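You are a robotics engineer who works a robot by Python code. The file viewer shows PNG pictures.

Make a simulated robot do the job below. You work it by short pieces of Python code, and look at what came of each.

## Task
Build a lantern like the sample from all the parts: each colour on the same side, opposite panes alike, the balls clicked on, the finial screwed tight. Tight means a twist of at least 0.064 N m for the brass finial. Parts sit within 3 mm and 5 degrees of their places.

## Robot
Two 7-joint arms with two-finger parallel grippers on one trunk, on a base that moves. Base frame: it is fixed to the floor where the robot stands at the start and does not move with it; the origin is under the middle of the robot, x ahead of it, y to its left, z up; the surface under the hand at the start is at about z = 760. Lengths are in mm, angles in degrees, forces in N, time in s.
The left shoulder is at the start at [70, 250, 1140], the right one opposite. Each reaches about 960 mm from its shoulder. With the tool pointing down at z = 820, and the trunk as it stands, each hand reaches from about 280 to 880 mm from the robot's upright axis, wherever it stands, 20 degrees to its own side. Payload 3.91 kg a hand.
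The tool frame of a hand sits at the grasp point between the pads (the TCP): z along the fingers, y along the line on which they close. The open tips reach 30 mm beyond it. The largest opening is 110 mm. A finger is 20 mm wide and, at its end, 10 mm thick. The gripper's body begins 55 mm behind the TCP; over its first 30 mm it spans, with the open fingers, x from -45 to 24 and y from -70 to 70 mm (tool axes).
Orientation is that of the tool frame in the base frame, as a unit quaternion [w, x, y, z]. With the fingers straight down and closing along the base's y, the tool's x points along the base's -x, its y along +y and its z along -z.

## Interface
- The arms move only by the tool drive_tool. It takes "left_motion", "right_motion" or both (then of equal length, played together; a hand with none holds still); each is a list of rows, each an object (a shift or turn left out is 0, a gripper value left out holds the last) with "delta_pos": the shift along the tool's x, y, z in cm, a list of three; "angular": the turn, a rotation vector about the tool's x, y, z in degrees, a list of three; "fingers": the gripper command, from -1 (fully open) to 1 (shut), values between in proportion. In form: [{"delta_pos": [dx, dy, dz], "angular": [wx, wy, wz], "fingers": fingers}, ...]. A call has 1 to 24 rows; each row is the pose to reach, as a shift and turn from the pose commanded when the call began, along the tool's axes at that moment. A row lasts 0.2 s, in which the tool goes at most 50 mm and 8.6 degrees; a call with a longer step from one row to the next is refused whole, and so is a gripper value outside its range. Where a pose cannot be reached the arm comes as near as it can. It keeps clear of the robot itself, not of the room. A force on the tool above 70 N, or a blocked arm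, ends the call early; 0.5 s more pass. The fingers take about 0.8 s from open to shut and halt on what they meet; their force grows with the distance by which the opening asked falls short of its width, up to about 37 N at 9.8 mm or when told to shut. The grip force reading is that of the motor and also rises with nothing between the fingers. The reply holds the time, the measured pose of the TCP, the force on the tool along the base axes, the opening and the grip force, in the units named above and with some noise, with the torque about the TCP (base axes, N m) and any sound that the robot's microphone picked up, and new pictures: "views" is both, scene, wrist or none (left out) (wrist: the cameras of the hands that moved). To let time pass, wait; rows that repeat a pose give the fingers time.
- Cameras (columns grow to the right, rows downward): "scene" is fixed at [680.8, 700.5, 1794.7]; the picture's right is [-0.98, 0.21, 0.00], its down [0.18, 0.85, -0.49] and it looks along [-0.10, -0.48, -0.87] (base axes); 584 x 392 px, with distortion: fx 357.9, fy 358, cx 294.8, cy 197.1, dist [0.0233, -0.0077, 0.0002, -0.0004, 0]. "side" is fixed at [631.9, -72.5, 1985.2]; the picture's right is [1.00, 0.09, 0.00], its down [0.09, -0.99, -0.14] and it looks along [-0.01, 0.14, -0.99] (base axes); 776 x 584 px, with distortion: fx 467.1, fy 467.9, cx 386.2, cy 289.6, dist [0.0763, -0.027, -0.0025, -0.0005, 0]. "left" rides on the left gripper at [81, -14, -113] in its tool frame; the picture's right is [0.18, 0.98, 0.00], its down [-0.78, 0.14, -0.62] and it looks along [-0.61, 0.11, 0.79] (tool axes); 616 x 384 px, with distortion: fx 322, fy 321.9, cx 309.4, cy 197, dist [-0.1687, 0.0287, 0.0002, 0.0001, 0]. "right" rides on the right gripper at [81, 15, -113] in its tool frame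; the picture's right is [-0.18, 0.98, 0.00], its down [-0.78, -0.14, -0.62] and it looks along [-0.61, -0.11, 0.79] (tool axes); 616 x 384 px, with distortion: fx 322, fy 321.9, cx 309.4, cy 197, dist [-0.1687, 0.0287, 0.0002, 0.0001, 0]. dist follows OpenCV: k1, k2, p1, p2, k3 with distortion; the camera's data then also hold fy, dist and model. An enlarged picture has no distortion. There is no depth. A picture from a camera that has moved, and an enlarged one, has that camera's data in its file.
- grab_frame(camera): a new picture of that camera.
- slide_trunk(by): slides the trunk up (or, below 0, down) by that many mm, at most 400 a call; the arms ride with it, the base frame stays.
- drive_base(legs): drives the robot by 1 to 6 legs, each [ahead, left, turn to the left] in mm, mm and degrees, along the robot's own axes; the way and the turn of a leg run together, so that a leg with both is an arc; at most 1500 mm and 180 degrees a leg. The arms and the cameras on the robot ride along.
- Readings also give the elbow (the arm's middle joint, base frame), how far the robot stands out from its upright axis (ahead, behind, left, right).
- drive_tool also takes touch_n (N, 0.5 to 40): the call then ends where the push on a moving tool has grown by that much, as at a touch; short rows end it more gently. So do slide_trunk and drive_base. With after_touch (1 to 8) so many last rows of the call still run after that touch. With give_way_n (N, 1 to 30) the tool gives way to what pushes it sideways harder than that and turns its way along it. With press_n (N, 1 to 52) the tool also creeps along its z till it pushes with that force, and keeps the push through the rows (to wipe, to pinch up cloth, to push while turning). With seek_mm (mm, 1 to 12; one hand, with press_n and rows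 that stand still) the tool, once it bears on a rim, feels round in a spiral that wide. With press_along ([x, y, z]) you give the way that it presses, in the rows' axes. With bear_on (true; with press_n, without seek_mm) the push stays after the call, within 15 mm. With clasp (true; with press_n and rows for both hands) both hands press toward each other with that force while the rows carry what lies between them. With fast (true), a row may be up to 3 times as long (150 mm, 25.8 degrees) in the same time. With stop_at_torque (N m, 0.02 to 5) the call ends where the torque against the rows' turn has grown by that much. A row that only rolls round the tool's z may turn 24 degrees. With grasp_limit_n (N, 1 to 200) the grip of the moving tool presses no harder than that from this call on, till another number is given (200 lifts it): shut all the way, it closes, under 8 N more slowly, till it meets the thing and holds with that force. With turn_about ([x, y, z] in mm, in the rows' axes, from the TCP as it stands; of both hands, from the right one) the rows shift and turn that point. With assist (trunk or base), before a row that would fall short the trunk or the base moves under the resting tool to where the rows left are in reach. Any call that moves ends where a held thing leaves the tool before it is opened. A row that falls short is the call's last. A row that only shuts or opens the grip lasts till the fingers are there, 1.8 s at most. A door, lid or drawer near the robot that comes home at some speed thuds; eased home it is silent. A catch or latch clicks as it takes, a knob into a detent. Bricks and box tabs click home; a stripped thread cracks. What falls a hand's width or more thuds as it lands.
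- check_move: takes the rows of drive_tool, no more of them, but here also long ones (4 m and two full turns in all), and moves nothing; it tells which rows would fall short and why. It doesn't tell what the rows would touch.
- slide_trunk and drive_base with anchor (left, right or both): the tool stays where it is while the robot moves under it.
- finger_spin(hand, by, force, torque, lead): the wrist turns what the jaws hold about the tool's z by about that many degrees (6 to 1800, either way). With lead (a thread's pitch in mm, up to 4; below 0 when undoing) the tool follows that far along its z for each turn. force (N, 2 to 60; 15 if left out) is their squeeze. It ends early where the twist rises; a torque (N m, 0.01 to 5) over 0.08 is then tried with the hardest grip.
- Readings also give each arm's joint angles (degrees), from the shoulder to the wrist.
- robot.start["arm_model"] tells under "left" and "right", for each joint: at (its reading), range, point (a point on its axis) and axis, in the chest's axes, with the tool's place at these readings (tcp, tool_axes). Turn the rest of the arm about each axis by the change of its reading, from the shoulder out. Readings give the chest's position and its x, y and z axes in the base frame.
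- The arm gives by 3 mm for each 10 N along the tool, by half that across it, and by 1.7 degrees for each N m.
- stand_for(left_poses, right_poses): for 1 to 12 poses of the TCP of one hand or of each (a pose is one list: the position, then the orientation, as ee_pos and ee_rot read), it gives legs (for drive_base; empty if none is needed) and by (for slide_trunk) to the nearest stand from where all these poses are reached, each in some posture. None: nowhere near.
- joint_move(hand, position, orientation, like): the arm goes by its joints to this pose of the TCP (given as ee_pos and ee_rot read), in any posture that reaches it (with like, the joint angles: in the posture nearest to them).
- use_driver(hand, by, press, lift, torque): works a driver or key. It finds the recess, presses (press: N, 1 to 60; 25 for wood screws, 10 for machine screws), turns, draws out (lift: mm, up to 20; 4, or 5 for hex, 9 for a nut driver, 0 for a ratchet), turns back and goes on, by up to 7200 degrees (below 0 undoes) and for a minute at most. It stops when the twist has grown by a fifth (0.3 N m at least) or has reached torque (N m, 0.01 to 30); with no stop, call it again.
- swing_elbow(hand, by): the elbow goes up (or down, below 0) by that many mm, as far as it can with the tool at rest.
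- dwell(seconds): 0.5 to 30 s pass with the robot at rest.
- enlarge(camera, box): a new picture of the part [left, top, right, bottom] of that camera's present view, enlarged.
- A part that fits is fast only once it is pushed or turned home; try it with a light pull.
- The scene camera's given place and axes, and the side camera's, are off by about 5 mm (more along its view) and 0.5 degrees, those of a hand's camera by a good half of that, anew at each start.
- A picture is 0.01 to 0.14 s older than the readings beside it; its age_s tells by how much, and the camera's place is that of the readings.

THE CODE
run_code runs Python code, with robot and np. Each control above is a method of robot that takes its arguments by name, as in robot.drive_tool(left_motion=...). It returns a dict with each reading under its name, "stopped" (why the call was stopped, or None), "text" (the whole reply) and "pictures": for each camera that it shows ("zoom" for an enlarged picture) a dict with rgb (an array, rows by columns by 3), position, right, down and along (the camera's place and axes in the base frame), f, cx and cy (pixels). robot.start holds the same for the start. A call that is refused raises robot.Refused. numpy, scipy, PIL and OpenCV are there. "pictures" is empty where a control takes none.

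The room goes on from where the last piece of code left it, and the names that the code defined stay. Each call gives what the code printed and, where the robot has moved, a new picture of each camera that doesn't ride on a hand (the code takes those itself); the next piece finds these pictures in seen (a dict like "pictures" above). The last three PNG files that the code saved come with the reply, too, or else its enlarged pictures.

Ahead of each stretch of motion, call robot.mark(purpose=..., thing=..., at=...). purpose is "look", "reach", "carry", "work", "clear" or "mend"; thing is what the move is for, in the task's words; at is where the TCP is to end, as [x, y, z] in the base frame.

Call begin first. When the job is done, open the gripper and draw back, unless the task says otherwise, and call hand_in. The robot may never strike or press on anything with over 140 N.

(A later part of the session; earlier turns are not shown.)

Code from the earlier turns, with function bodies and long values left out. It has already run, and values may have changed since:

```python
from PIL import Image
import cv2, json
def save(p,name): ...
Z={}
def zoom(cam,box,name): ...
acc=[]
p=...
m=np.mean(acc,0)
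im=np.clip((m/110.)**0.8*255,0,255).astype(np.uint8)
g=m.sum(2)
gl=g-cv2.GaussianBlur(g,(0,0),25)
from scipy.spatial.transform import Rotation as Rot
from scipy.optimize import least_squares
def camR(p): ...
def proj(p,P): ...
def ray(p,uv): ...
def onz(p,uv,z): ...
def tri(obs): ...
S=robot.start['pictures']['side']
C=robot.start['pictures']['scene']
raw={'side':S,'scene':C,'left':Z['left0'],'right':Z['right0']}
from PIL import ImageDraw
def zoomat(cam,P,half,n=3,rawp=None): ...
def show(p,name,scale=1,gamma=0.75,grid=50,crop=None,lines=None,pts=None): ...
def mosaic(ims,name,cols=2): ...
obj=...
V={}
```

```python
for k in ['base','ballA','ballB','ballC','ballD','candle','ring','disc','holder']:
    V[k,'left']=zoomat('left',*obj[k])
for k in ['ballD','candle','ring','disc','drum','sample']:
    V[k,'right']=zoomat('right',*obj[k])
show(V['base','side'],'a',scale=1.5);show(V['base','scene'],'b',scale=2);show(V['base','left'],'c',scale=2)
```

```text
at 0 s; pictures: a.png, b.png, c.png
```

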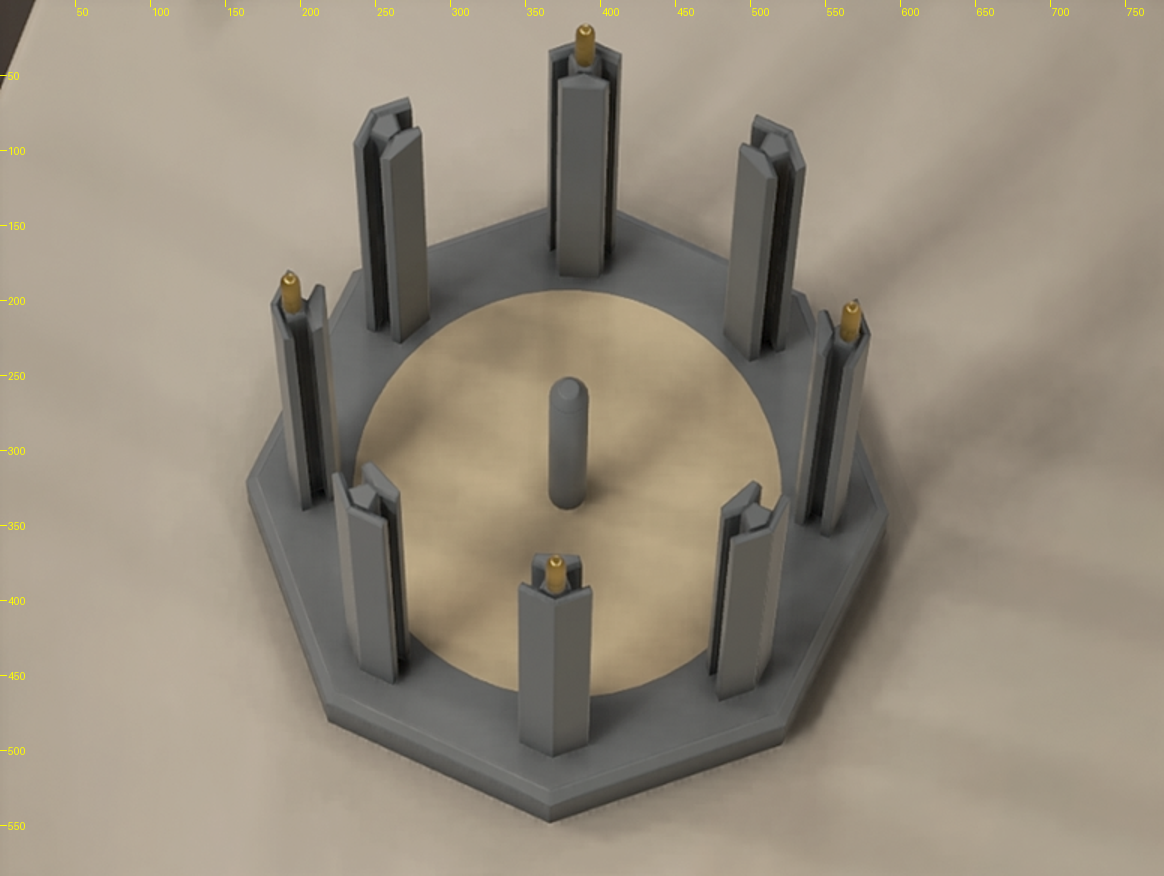

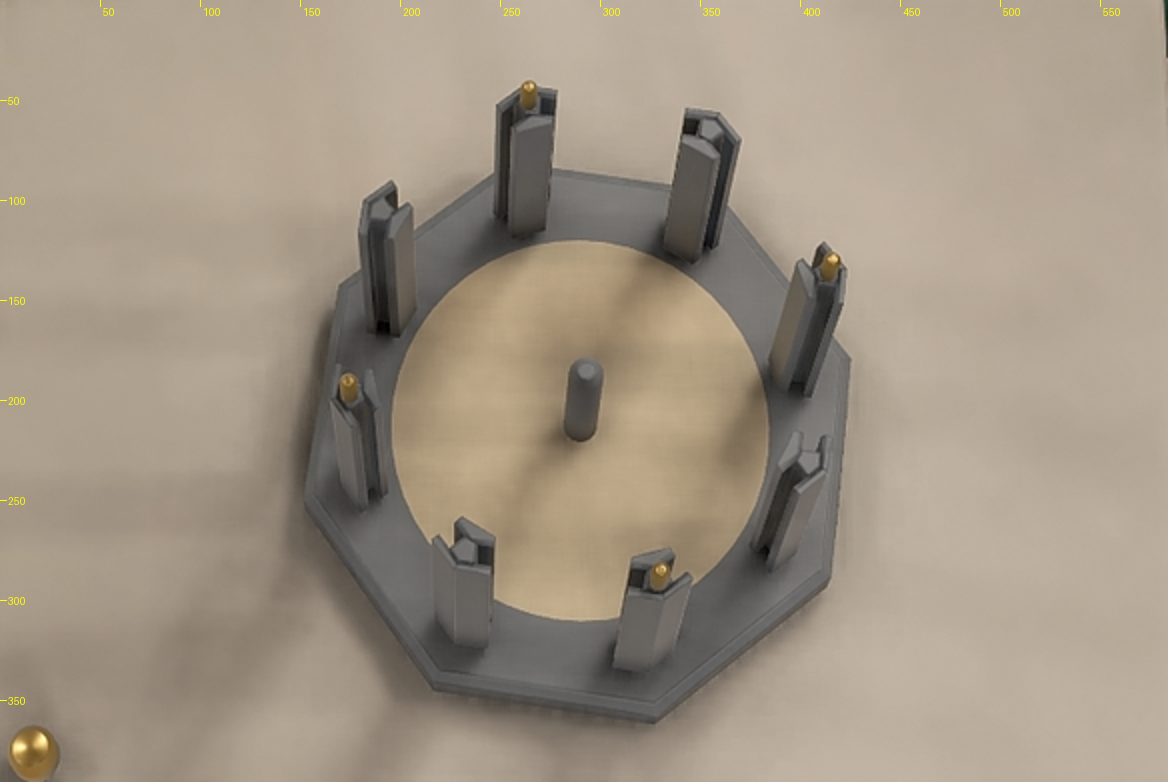

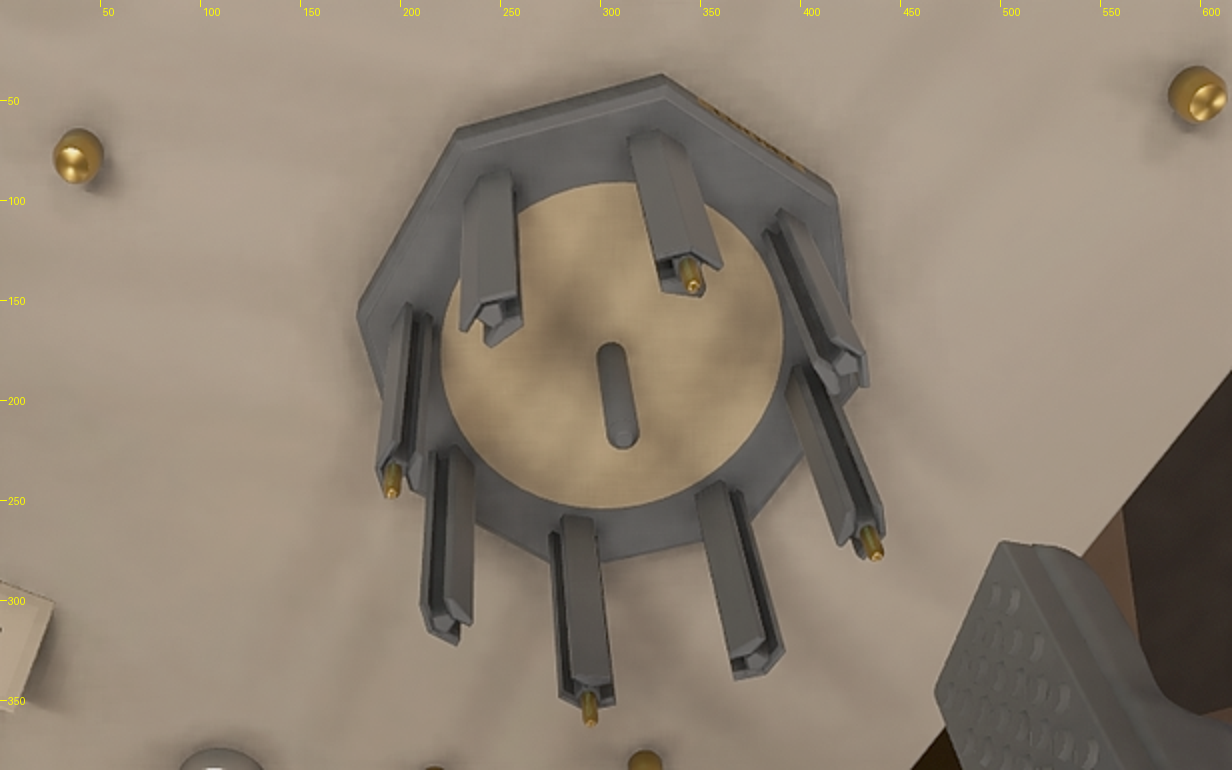

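```python
mosaic([show(V[k,c],None) for k,c in [('ring','left'),('ring','right'),('disc','right'),('candle','right'),('candle','left'),('drum','right')]],'a')
mosaic([show(V[k,c],None) for k,c in [('disc','side'),('candle','side'),('roof','side'),('ballD','side')]],'b')
mosaic([show(V[k,c],None) for k,c in [('ballA','left'),('ballB','left'),('ballC','left'),('ballD','left'),('ballD','right'),('holder','left')]],'c')
```

```text
at 0 s; pictures: a.png, b.png, c.png
```

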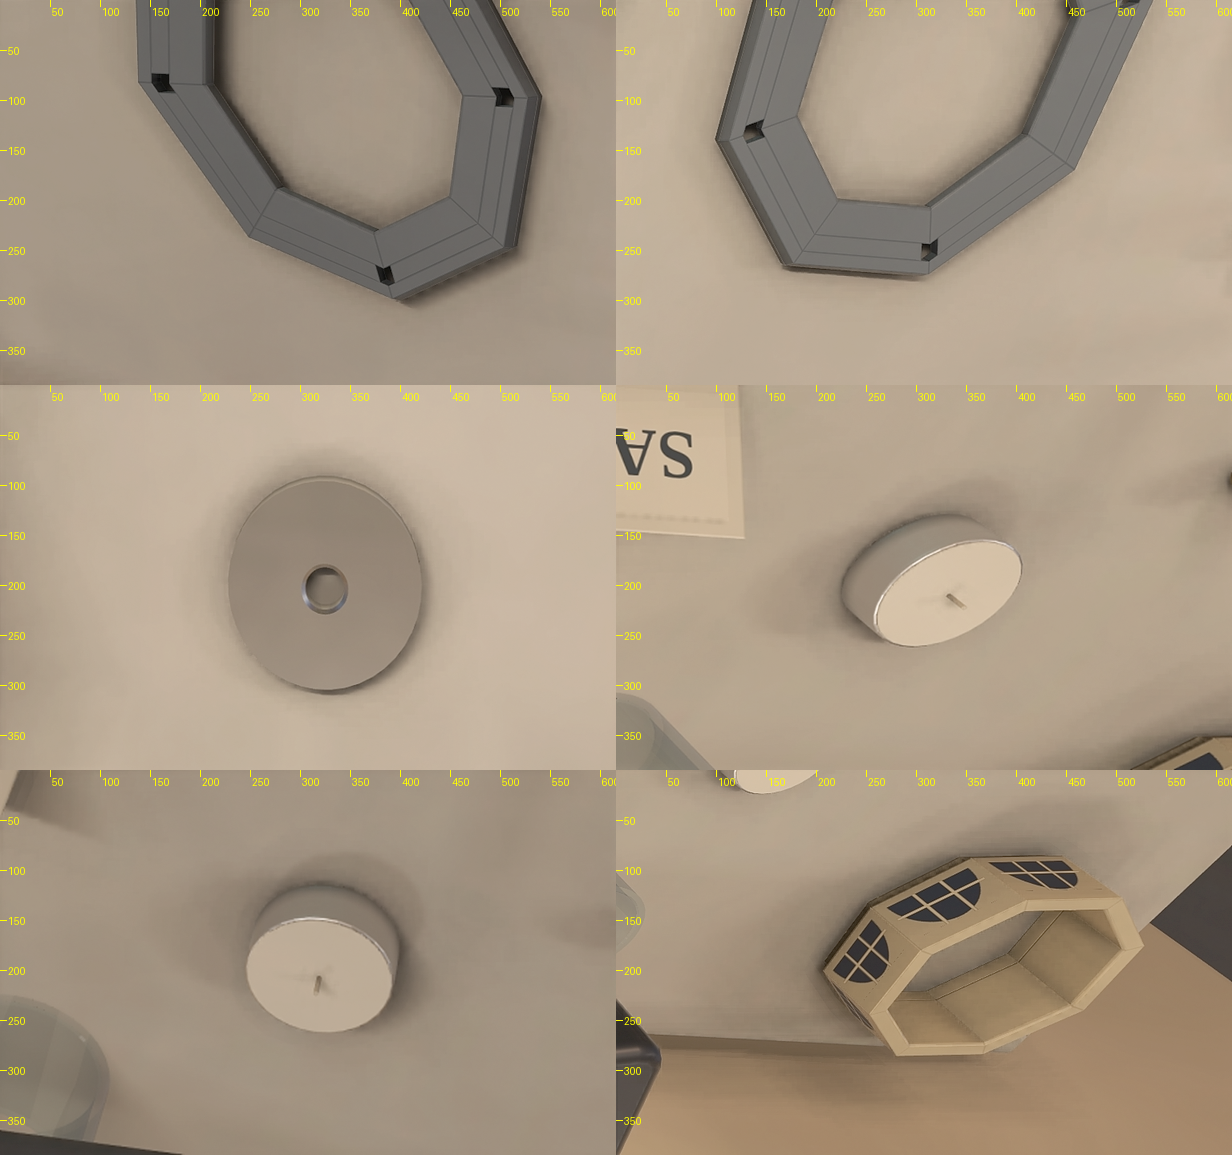

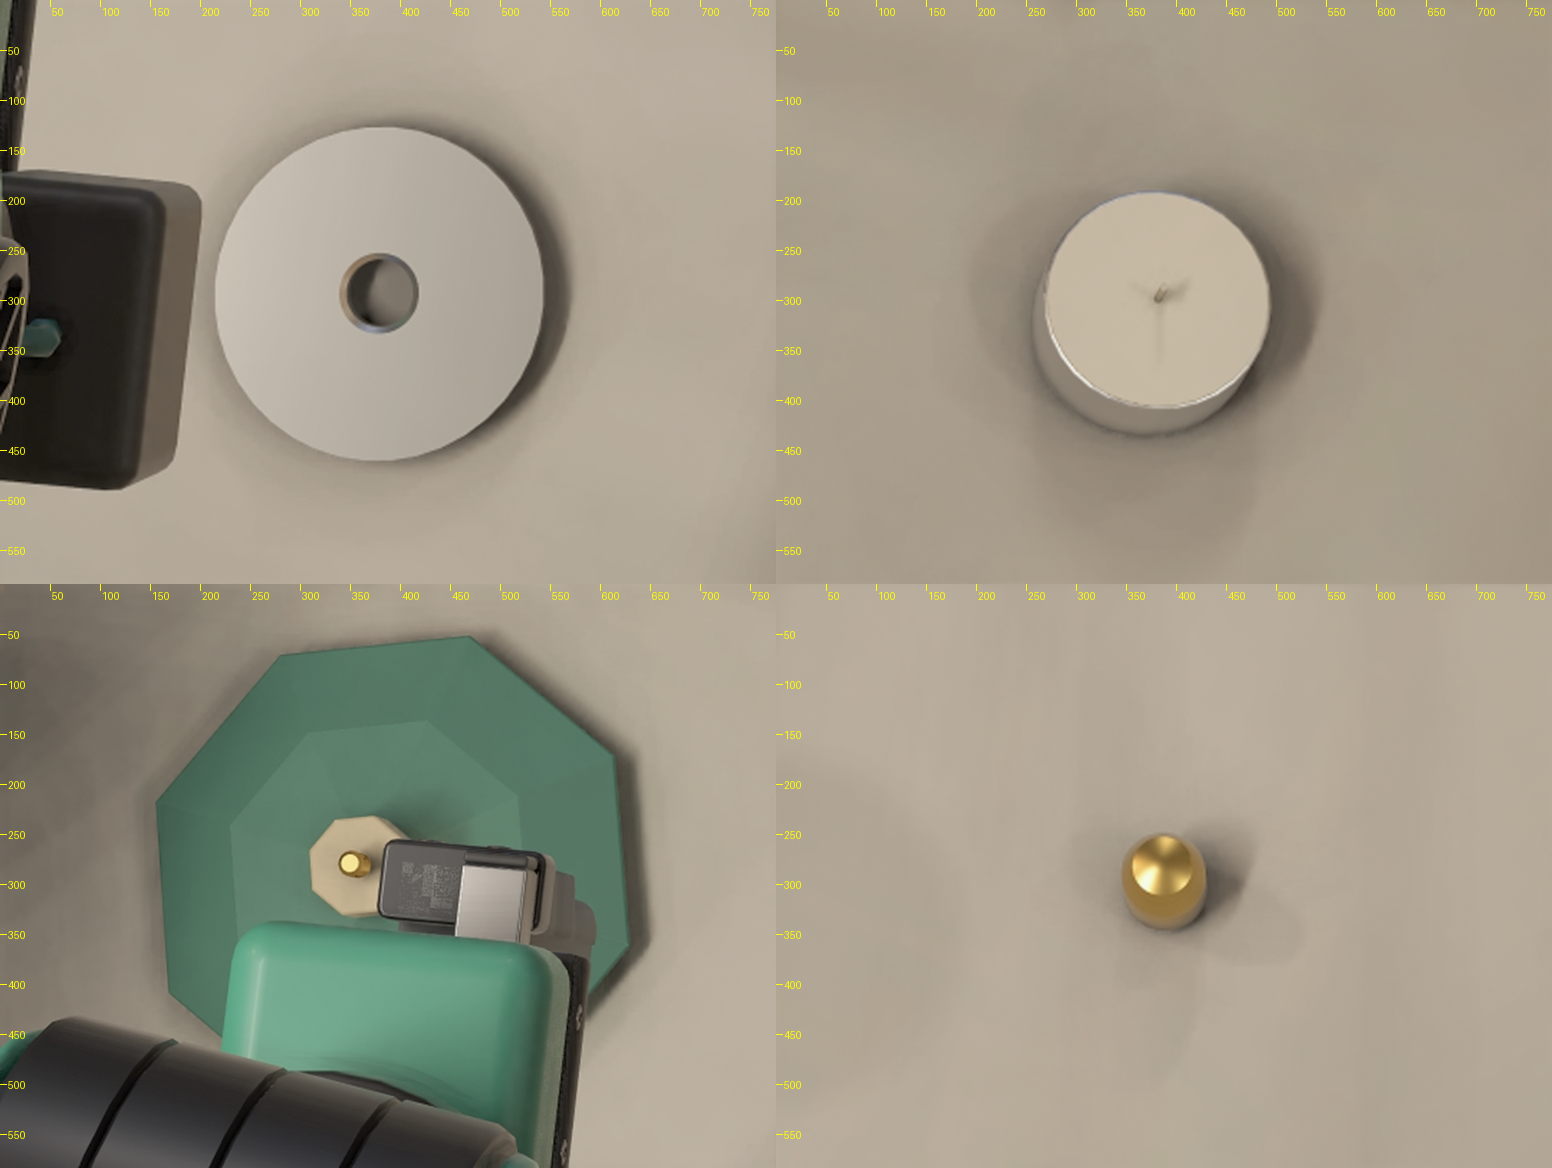

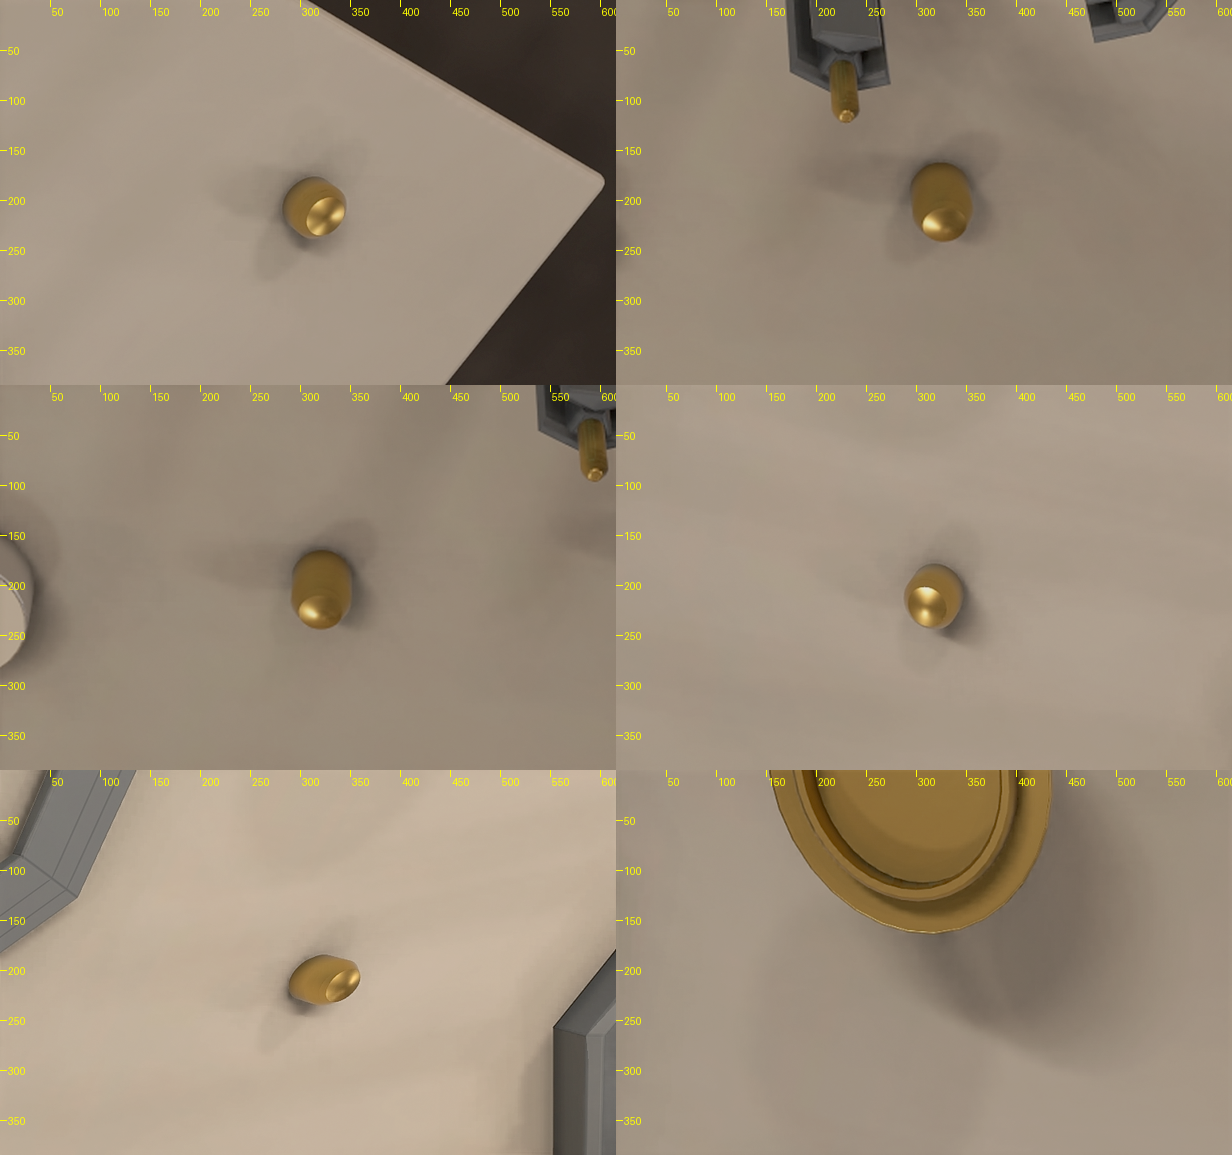

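```python
OBS=[]  # (name, picture, uv)
def add(p,d,scale=1,off=(0,0)):
    for n,(u,v) in d.items():
        OBS.append((n,p,((u-off[0]+0.5)/scale-0.5,(v-off[1]+0.5)/scale-0.5)))
add(V['base','side'],dict(pegN=(586,30),pegW=(289,276),pegE=(853,305),pegS=(556,560),pin=(569,388),cNW=(386,125),cNE=(776,146),cSW=(364,495),cSE=(757,516),bS=(550,822),bSW=(329,720)),1.5)
add(V['base','scene'],dict(pegS=(529,86),pegW=(833,258),pegN=(661,569),pegE=(348,380),pin=(586,370),cSW=(711,130),cNW=(811,458),cNE=(465,550),cSE=(381,208),bNW=(828,586)),2)
add(V['base','left'],dict(pegW=(693,287),pegN=(876,555),pegE=(590,721),pegS=(392,493),pin=(623,438),cSW=(491,315),cNW=(846,364),cNE=(757,660),cSE=(444,623),bSW=(457,128),bS=(357,304),bNW=(832,185)),2)
add(V['ring','side'],dict(hN=(1150,660),hE=(1374,861),hS=(1165,1088),hW=(940,884)),1,(776,584))
add(V['ring','scene'],dict(hS=(818,475),hW=(1006,548),hN=(928,712),hE=(736,633)),1,(584,391))
add(V['ring','left'],dict(hS=(160,83),hE=(385,275),hN=(504,97)))
add(V['ring','right'],dict(hS=(753,131),hE=(929,250)),1,(616,0))
add(V['disc','side'],dict(disc=(379,293)));add(V['disc','scene'],dict(disc=(270,205)));add(V['disc','right'],dict(disc=(325,205)))
add(V['candle','side'],dict(wick=(1158-776,299)));add(V['candle','scene'],dict(wick=(279,585-391)));add(V['candle','right'],dict(wick=(949-616,596-385)));add(V['candle','left'],dict(wick=(319,977-770)))
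add(V['drum','side'],dict(dN=(349,676),dNE=(507,712),dE=(598,845),dSE=(566,995),dS=(431,1076),dSW=(270,1040),dW=(181,906),dNW=(213,756)),1,(0,584))
add(V['drum','scene'],dict(dN=(322,724),dNE=(210,731),dE=(137,652),dSE=(151,538),dS=(237,454),dSW=(345,447),dW=(415,521),dNW=(408,632)),1,(0,391))
add(V['drum','right'],dict(dSW=(921,954),dW=(1026,901),dNW=(1119,897),dN=(1143,944),dNE=(1082,1008),dE=(984,1053),dSE=(896,1055),dS=(870,1014)),1,(616,770))
add(V['roof','side'],dict(stud=(349,863),r77=(470,636),r122=(281,656),r167=(156,802),r212=(169,993),r32=(613,755),r347=(628,945)),1,(0,584))
add(V['roof','scene'],dict(stud=(295,146),r77=(292,376),r122=(411,333),r167=(452,236),r212=(393,141),r32=(168,334),r347=(114,237)))
add(V['ballD','side'],dict(ballD=(386,282)));add(V['ballD','left'],dict(ballD=(311,221)));add(V['ballD','right'],dict(ballD=(342,214)))
CAL={c:np.zeros(6) for c in ['side','scene','left','right']}
def cor(p,cal=None):
    c=(cal or CAL)[p['cam']]; R=camR(p); q=dict(p)
    q['position']=p['position']+R@c[:3]
    R2=R@Rot.from_rotvec(np.radians(c[3:])).as_matrix()
    q['right'],q['down'],q['along']=R2.T
    return q
def BA(extra=None):
    names=sorted({o[0] for o in OBS}); cams=list(CAL)
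    X0=np.array([tri([(cor(p),uv) for n,p,uv in OBS if n==m])[0] for m in names])
    def res(x):
        cal={c:x[6*i:6*i+6] for i,c in enumerate(cams)}; X=dict(zip(names,x[24:].reshape(-1,3)))
        cache={}; r=[]
        for n,p,uv in OBS:
            if id(p) not in cache: cache[id(p)]=cor(p,cal)
            r+=list((proj(cache[id(p)],X[n])[0]-uv)/1.0)
        for c in cams:
            s=(5,0.5) if c in('side','scene') else (2,0.25)
            r+=list(cal[c][:3]/s[0])+list(cal[c][3:]/s[1])
        if extra: r+=extra(X)
        return np.array(r)
    s=least_squares(res,np.r_[np.concatenate([CAL[c] for c in cams]),X0.ravel()],loss='soft_l1',f_scale=2)
    for i,c in enumerate(cams): CAL[c]=s.x[6*i:6*i+6]
    rr=s.fun[:2*len(OBS)].reshape(-1,2)
    print('rms',np.sqrt((rr**2).mean()),[(OBS[i][0],OBS[i][1]['cam'],rr[i].round(1)) for i in range(len(OBS)) if np.abs(rr[i]).max()>2])
    return dict(zip(names,s.x[24:].reshape(-1,3)))
def lev(X):
    r=[]
    for g in (['pegN','pegS','pegE','pegW'],['hN','hS','hE','hW'],['dN','dS','dE','dW','dNE','dNW','dSE','dSW']):
        z=np.array([X[n][2] for n in g]); r+=list((z-z.mean())/0.3)
    return r
X=BA(lev)
print(CAL)
for n in X: print(n,X[n])
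```

```text
rms 0.48853930740949586 [('dSW', 'right', array([-0.3, -3.5]))]
{'side': array([ 1.31, -5.53,  0.49, -0.  , -0.01, -0.35]), 'scene': array([ 0.83,  0.27,  3.96,  0.18,  0.14, -0.05]), 'left': array([ 0.67,  2.4 , -2.5 ,  0.05, -0.26,  0.04]), 'right': array([-1.38, -1.53,  2.27, -0.12,  0.15,  0.05])}
bNW [531.92 519.05 762.85]
bS [597.39 376.52 761.29]
bSW [536.79 399.69 759.23]
ballD [564.   285.07 775.58]
cNE [639.49 510.1  876.  ]
cNW [544.75 506.08 877.12]
cSE [643.05 415.4  876.62]
cSW [548.65 412.13 875.96]
dE [994.64 487.55 795.48]
dN [930.46 526.15 795.36]
dNE [970.26 520.13 795.3 ]
dNW [897.8  501.43 795.4 ]
dS [956.2  423.53 795.33]
dSE [988.7  447.64 795.23]
dSW [916.14 429.2  795.5 ]
dW [892.22 461.94 795.35]
disc [ 512.23 -124.29  767.82]
hE [542.17 141.7  770.69]
hN [467.   198.21 770.59]
hS [485.96  66.19 770.61]
hW [410.55 122.58 770.53]
pegE [661.11 463.74 890.48]
pegN [591.46 527.95 890.39]
pegS [596.56 393.99 890.43]
pegW [526.88 458.61 890.57]
pin [593.96 461.06 837.94]
r122 [365.68  16.21 768.1 ]
r167 [340.07 -21.4  767.84]
r212 [349.07 -66.28 768.3 ]
r32 [448.27  -0.18 769.  ]
r347 [456.92 -44.9  768.8 ]
r77 [410.52  25.19 768.03]
stud [398.42 -33.13 819.04]
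wick [809.68 350.04 775.32]
at 0 s; pictures: none, as the robot has not moved
```

```python
from scipy.ndimage import map_coordinates, gaussian_filter
def circ(c,r,z,a0=0,a1=360,n=48):
    a=np.radians(np.linspace(a0,a1,n)); return np.c_[c[0]+r*np.cos(a),c[1]+r*np.sin(a),np.full(n,z)]
def seg(A,B,n=12,t0=0.12,t1=0.88):
    t=np.linspace(t0,t1,n)[:,None]; return np.asarray(A,float)*(1-t)+np.asarray(B,float)*t
def octv(c,r,z,a):
    t=np.radians(a+45*np.arange(9)); return np.c_[c[0]+r*np.cos(t),c[1]+r*np.sin(t),np.full(9,z)]
def octs(c,r,z,a,idx=range(8)):
    v=octv(c,r,z,a); return [seg(v[i%8],v[i%8+1]) for i in idx]
def edgefind(p,uv,nrm,w,sig=0.8):
    if p.get('_s') is None or p.get('_sig')!=sig:
        p['_s']=gaussian_filter(p['rgb'].astype(float),(sig,sig,0)); p['_sig']=sig
    t=np.arange(-w-1,w+1.01,0.25)
    P=uv[:,None,:]+t[None,:,None]*nrm[:,None,:]
    I=np.stack([map_coordinates(p['_s'][...,c],[P[...,1],P[...,0]],order=1,mode='nearest') for c in range(3)],-1)
    g=np.linalg.norm(I[:,4:]-I[:,:-4],axis=-1); tt=t[2:-2]
    k=np.argmax(g*np.exp(-0.5*(tt/(w*1.0))**2),1); k=np.clip(k,2,len(tt)-3); i=np.arange(len(k))
    a,b,c=g[i,k-2],g[i,k],g[i,k+2]; den=a-2*b+c
    d=np.where(den<-1e-6,0.5*(a-c)/np.where(den<-1e-6,den,-1),0).clip(-1,1)*0.5
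    H,W=p['rgb'].shape[:2]
    ok=(uv[:,0]>3)&(uv[:,0]<W-4)&(uv[:,1]>3)&(uv[:,1]<H-4)
    return tt[k]+d,b*ok
def efit(views,x0,ws=(8,5,3,2),gmin=3,prior=None,verbose=True):
    # views: list of (picture, model(x)->list of 3D polylines); picture may be callable(x)
    x=np.array(x0,float)
    for w in ws:
        T=[]
        for p,m in views:
            pp=p(x) if callable(p) else p
            L=[proj(pp,l) for l in m(x)]
            uv=np.vstack(L); tg=np.vstack([np.gradient(l,axis=0) for l in L]); tg/=np.linalg.norm(tg,axis=1,keepdims=True)+1e-9
            n=np.c_[-tg[:,1],tg[:,0]]; d,g=edgefind(pp,uv,n,w)
            T.append((uv+d[:,None]*n,n,g>gmin))
        def res(x):
            r=[(((proj(p(x) if callable(p) else p,np.vstack(m(x)))-q)*n).sum(1))[ok] for (p,m),(q,n,ok) in zip(views,T)]
            if prior: r.append(np.asarray(prior(x),float))
            return np.concatenate(r)
        s=least_squares(res,x,loss='cauchy',f_scale=max(0.5,w/4),diff_step=None); x=s.x
    if verbose: print('fit',x,'med|r|',np.median(np.abs(s.fun)).round(2),'n',len(s.fun))
    return x
def ov(p,L,name=None,**k):
    return show(p,name,lines=[proj(p,l) for l in L],**k)
W={k:cor(v) for k,v in V.items()}
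def circ_from(k,cams_pts):
    pass
# rough circles from picked points
def pc(views,x0):
    def res(x):
        r=[]
        for p,pts in views:
            q=np.atleast_2d(onz(p,pts,x[3])); r+=list(np.linalg.norm(q[:,:2]-x[:2],axis=1)-x[2])
        return r
    return least_squares(res,x0).x
hs,hc=W['holder','side'],W['holder','scene']
x=pc([(hs,[(228,268),(515,268),(372,129),(372,404)]),(hc,[(201,168),(391,176),(290,84),(302,255)])],[432,293,28,815]);print('flange',x)
m=lambda x:[circ(x,x[2],x[3])]
fl=efit([(hs,m),(hc,m)],x,ws=(3,2))
x=pc([(hs,[(265,253),(465,253),(365,157),(365,350)]),(hc,[(234,156),(366,162),(297,97),(302,217)])],[432,293,20,822]);print('cup inner top',x)
x=pc([(hs,[(256,253),(475,253),(365,148),(365,358)]),(hc,[(228,156),(372,162),(297,93),(302,223)])],[432,293,20,822]);print('cup outer top',x)
print('cup floor',np.linalg.norm(onz(hs,(372,173),fl[3])[:2]-fl[:2]),np.linalg.norm(onz(hc,(290,111),fl[3])[:2]-fl[:2]))
print('stem foot',[np.linalg.norm(onz(hc,q,760)[:2]-fl[:2]) for q in [(241,252),(272,277),(298,260)]])
gs,gc=W['glass','side'],W['glass','scene']
x=pc([(gs,[(1045-776,258),(1183-776,130),(1322-776,270),(1185-776,403)]),(gc,[(751-584,200),(855-584,101),(941-584,180),(838-584,279)])],[872,265,26,800]);print('glass top outer',x)
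x=pc([(gs,[(1058-776,260),(1180-776,146),(1308-776,270),(1185-776,388)]),(gc,[(761-584,200),(855-584,111),(932-584,180),(838-584,270)])],[872,265,26,800]);print('glass top inner',x)
x=pc([(gs,[(1001-776,318),(1140-776,456),(1040-776,418)]),(gc,[(971-584,232),(868-584,330),(940-584,298)])],[872,265,26,760]);print('glass bottom outer',x)
ca=efit([(W['candle',c],m) for c in ['side','scene','left','right']],[809.7,350,19,775.3],ws=(5,3,2))
di=efit([(W['disc',c],m) for c in ['side','scene','right']],[512.2,-124.3,28,767.8],ws=(8,5,3,2))
efit([(W['disc',c],m) for c in ['side','scene','right']],[512.2,-124.3,6.8,767.8],ws=(3,2))
print('disc hole',np.linalg.norm(onz(W['disc','side'],(380,259),766.5)-onz(W['disc','side'],(380,326),766.5)))
print('pin dia',np.linalg.norm(onz(W['base','side'],(549/1.5,420/1.5),820)-onz(W['base','side'],(588/1.5,420/1.5),820)))
fc=W['finial','scene']
print('finial foot',pc([(fc,[(836-584,212),(880-584,245),(920-584,215),(850-584,237),(908-584,236)])],[301,-189,12,760]))
q=onz(fc,[(836-584,212),(880-584,245),(920-584,215),(850-584,237),(908-584,236)],760)
s=least_squares(lambda x:np.linalg.norm(q[:,:2]-x[:2],axis=1)-x[2],[301,-189,12]);print(s.x)
for z in range(770,810,4): print(z,onz(fc,(895-584,111),z),onz(fc,(884-584,172),z))
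```

```text
flange [432.28 293.45  28.75 820.31]
fit [432.32 293.56  28.74 820.26] med|r| 0.54 n 96
cup inner top [432.12 293.38  19.97 828.67]
cup outer top [432.15 293.57  21.75 828.44]
cup floor 19.37780972045287 19.469255730391797
stem foot [np.float64(9.716424791197845), np.float64(9.887355564852971), np.float64(9.26278919692097)]
glass top outer [869.74 269.53  26.01 801.75]
glass top inner [869.74 269.55  23.3  801.25]
glass bottom outer [869.95 269.09  26.19 759.63]
fit [809.67 350.01  18.77 774.33] med|r| 0.57 n 192
fit [ 512.16 -124.34   27.99  767.49] med|r| 0.4 n 143
fit [ 512.15 -124.32    6.78  767.53] med|r| 0.31 n 143
disc hole 11.260999502488067
pin dia 9.850433364943923
finial foot [ 679.64  699.01    0.   1791.12]
[ 294.81 -193.65   10.62]
770 [ 284.72 -217.28  770.  ] [ 293.12 -197.98  770.  ]
774 [ 286.27 -213.69  774.  ] [ 294.63 -194.47  774.  ]
778 [ 287.81 -210.1   778.  ] [ 296.15 -190.95  778.  ]
782 [ 289.36 -206.51  782.  ] [ 297.66 -187.44  782.  ]
786 [ 290.91 -202.92  786.  ] [ 299.18 -183.92  786.  ]
790 [ 292.45 -199.33  790.  ] [ 300.69 -180.41  790.  ]
794 [ 294.   -195.75  794.  ] [ 302.2 -176.9  794. ]
798 [ 295.55 -192.16  798.  ] [ 303.72 -173.38  798.  ]
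802 [ 297.1  -188.57  802.  ] [ 305.23 -169.87  802.  ]
806 [ 298.64 -184.98  806.  ] [ 306.75 -166.36  806.  ]
at 0 s; pictures: none, as the robot has not moved
```

```python
show(V['sample','scene'],'a',scale=2);show(V['sample','side'],'b',scale=1.5);show(V['sample','right'],'c',scale=2)
```

```text
at 0 s; pictures: a.png, b.png, c.png
```

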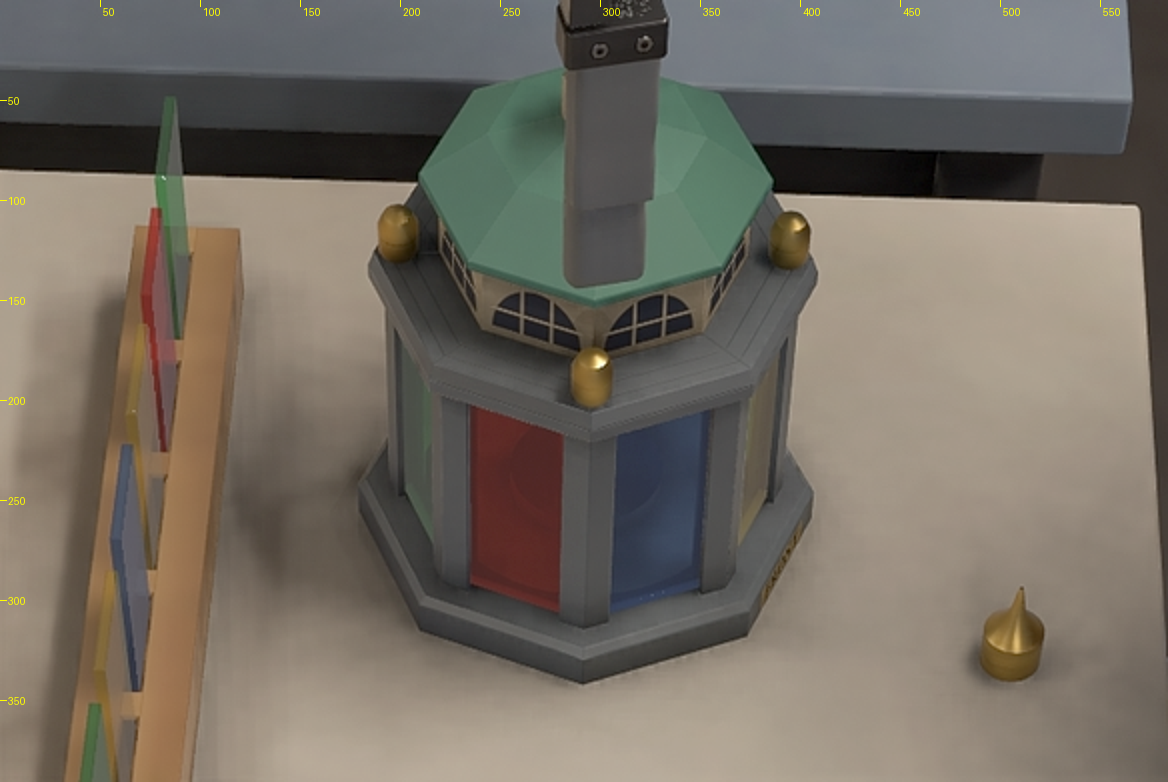

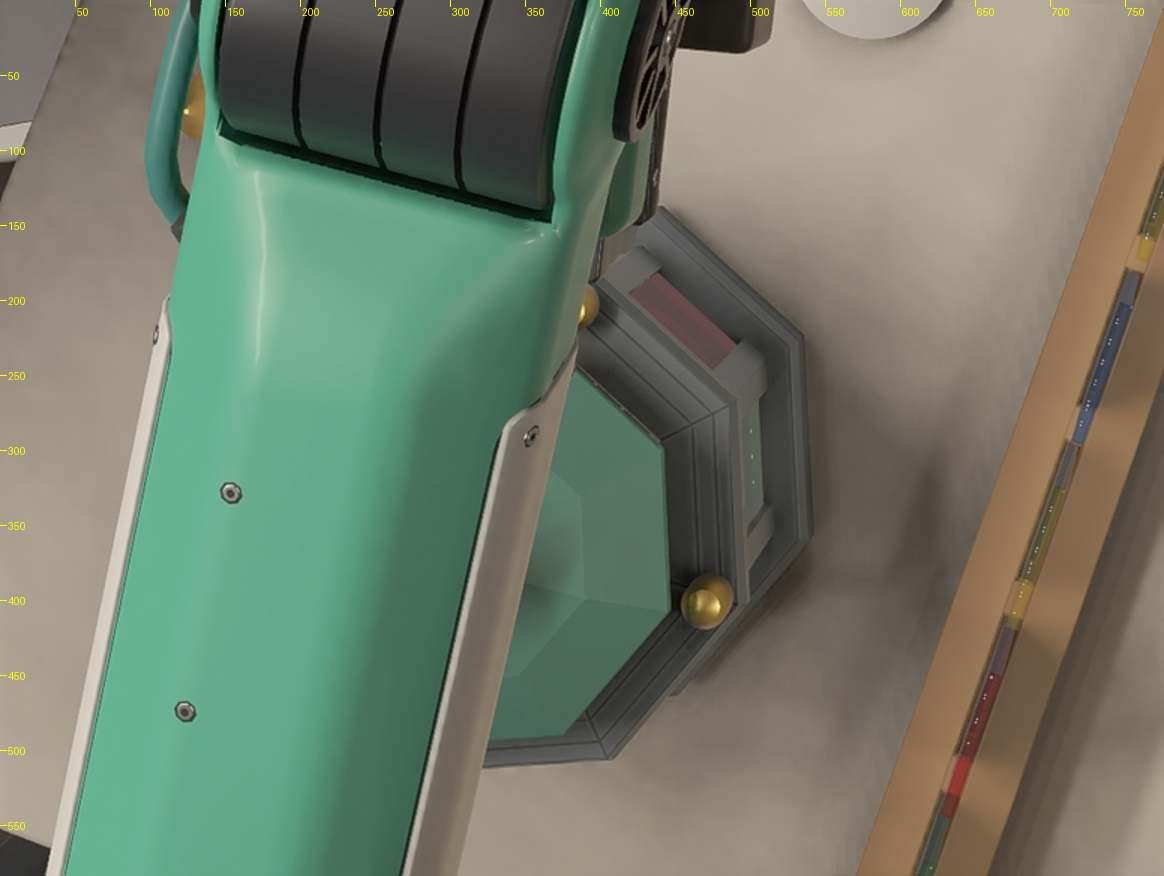

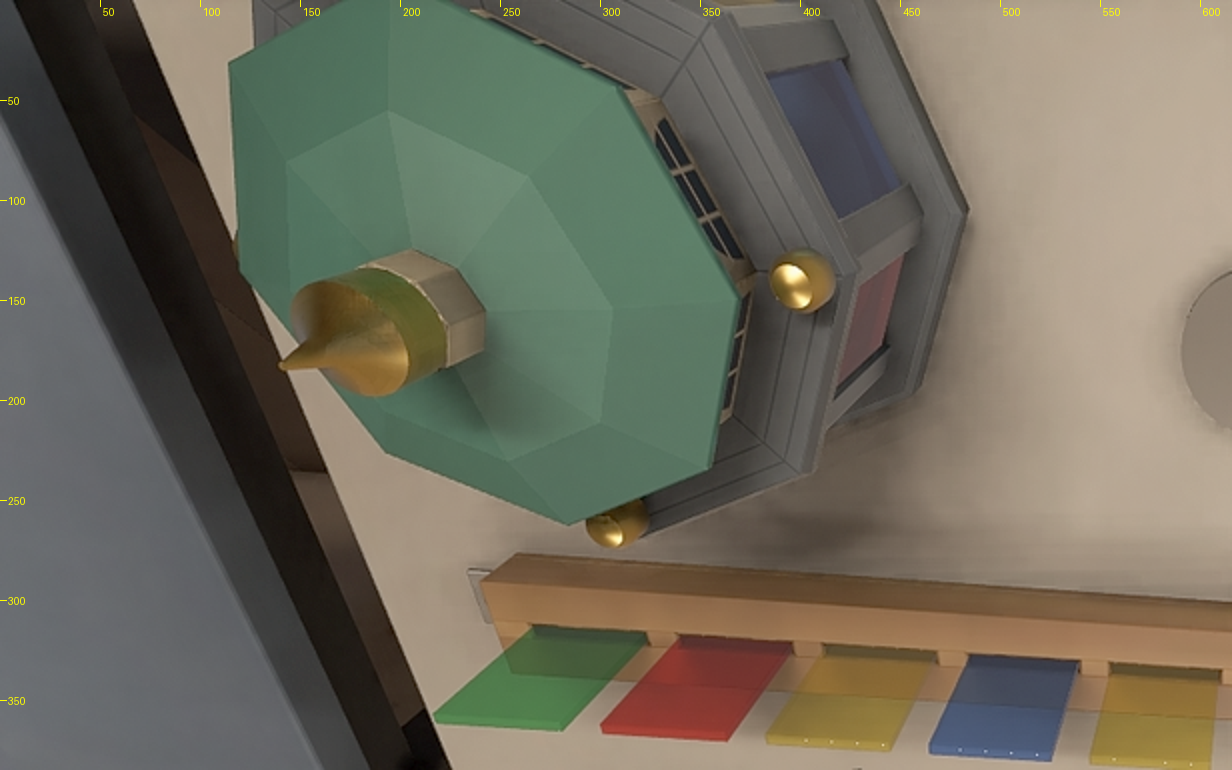

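```python
def P2(u,v,s): return ((u+0.5)/s-0.5,(v+0.5)/s-0.5)
sc,ss,sr=W['sample','scene'],W['sample','side'],W['sample','right']
print('roof corner 75',tri([(sc,P2(596,301,2)),(sr,P2(737,298,2))]))
print('roof corner 30',tri([(sc,P2(470,268,2)),(sr,P2(708,467,2)),(ss,P2(662,447,1.5))]))
print('roof corner 345',tri([(sc,P2(420,180,2)),(sr,P2(568,524,2)),(ss,P2(670,609,1.5))]))
print('ring top 30',tri([(sc,P2(436,370,2)),(sr,P2(799,473,2)),(ss,P2(728,405,1.5))]))
print('ring top 120',tri([(sc,P2(748,368,2)),(sr,P2(711,21,2))]))
print('base bottom 75',tri([(sc,P2(583,684,2)),(sr,P2(969,209,2)),(ss,P2(662,207,1.5))]))
print('base top 75',tri([(sc,P2(583,650,2)),(sr,P2(948,214,2))]))
print('ball 75 top',tri([(sc,P2(594,360,2)),(sr,P2(793,286,2))]))
print('post foot 75',tri([(sc,P2(584,627,2)),(sr,P2(923,213,2))]))
V['rack1','right']=zoomat('right',[672,-60,810],130);V['rack2','right']=zoomat('right',[600,-290,810],130)
V['rack1','side']=zoomat('side',[660,-80,820],130);V['rack2','side']=zoomat('side',[580,-300,820],130)
V['rack1','scene']=zoomat('scene',[660,-80,820],110);V['rack2','scene']=zoomat('scene',[580,-300,820],110)
V['rack1','left']=zoomat('left',[680,-30,810],110)
mosaic([show(V[k,c],None,scale=2) for k,c in [('rack1','right'),('rack2','right')]],'a',cols=1)
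mosaic([show(V[k,c],None,scale=2,crop=(200,0,580,584)) for k,c in [('rack1','side'),('rack2','side')]],'b')
show(V['rack1','left'],'c',scale=2)
```

```text
roof corner 75 (array([ 443.35, -238.66,  915.24]), [0.32, 0.32])
roof corner 30 (array([ 480.17, -264.94,  913.38]), [0.59, 0.91, 0.37])
roof corner 345 (array([ 487.78, -310.16,  913.08]), [0.62, 0.91, 0.38])
ring top 30 (array([ 493.94, -257.  ,  879.12]), [0.78, 1.04, 0.32])
ring top 120 (array([ 390.58, -232.49,  881.64]), [0.31, 0.31])
base bottom 75 (array([ 449.14, -214.69,  759.77]), [0.04, 0.17, 0.17])
base top 75 (array([ 448.35, -218.99,  772.6 ]), [0.09, 0.09])
ball 75 top (array([ 445.29, -231.09,  897.21]), [0.35, 0.35])
post foot 75 (array([ 446.34, -226.25,  776.28]), [0.19, 0.19])
at 0 s; pictures: a.png, b.png, c.png
```

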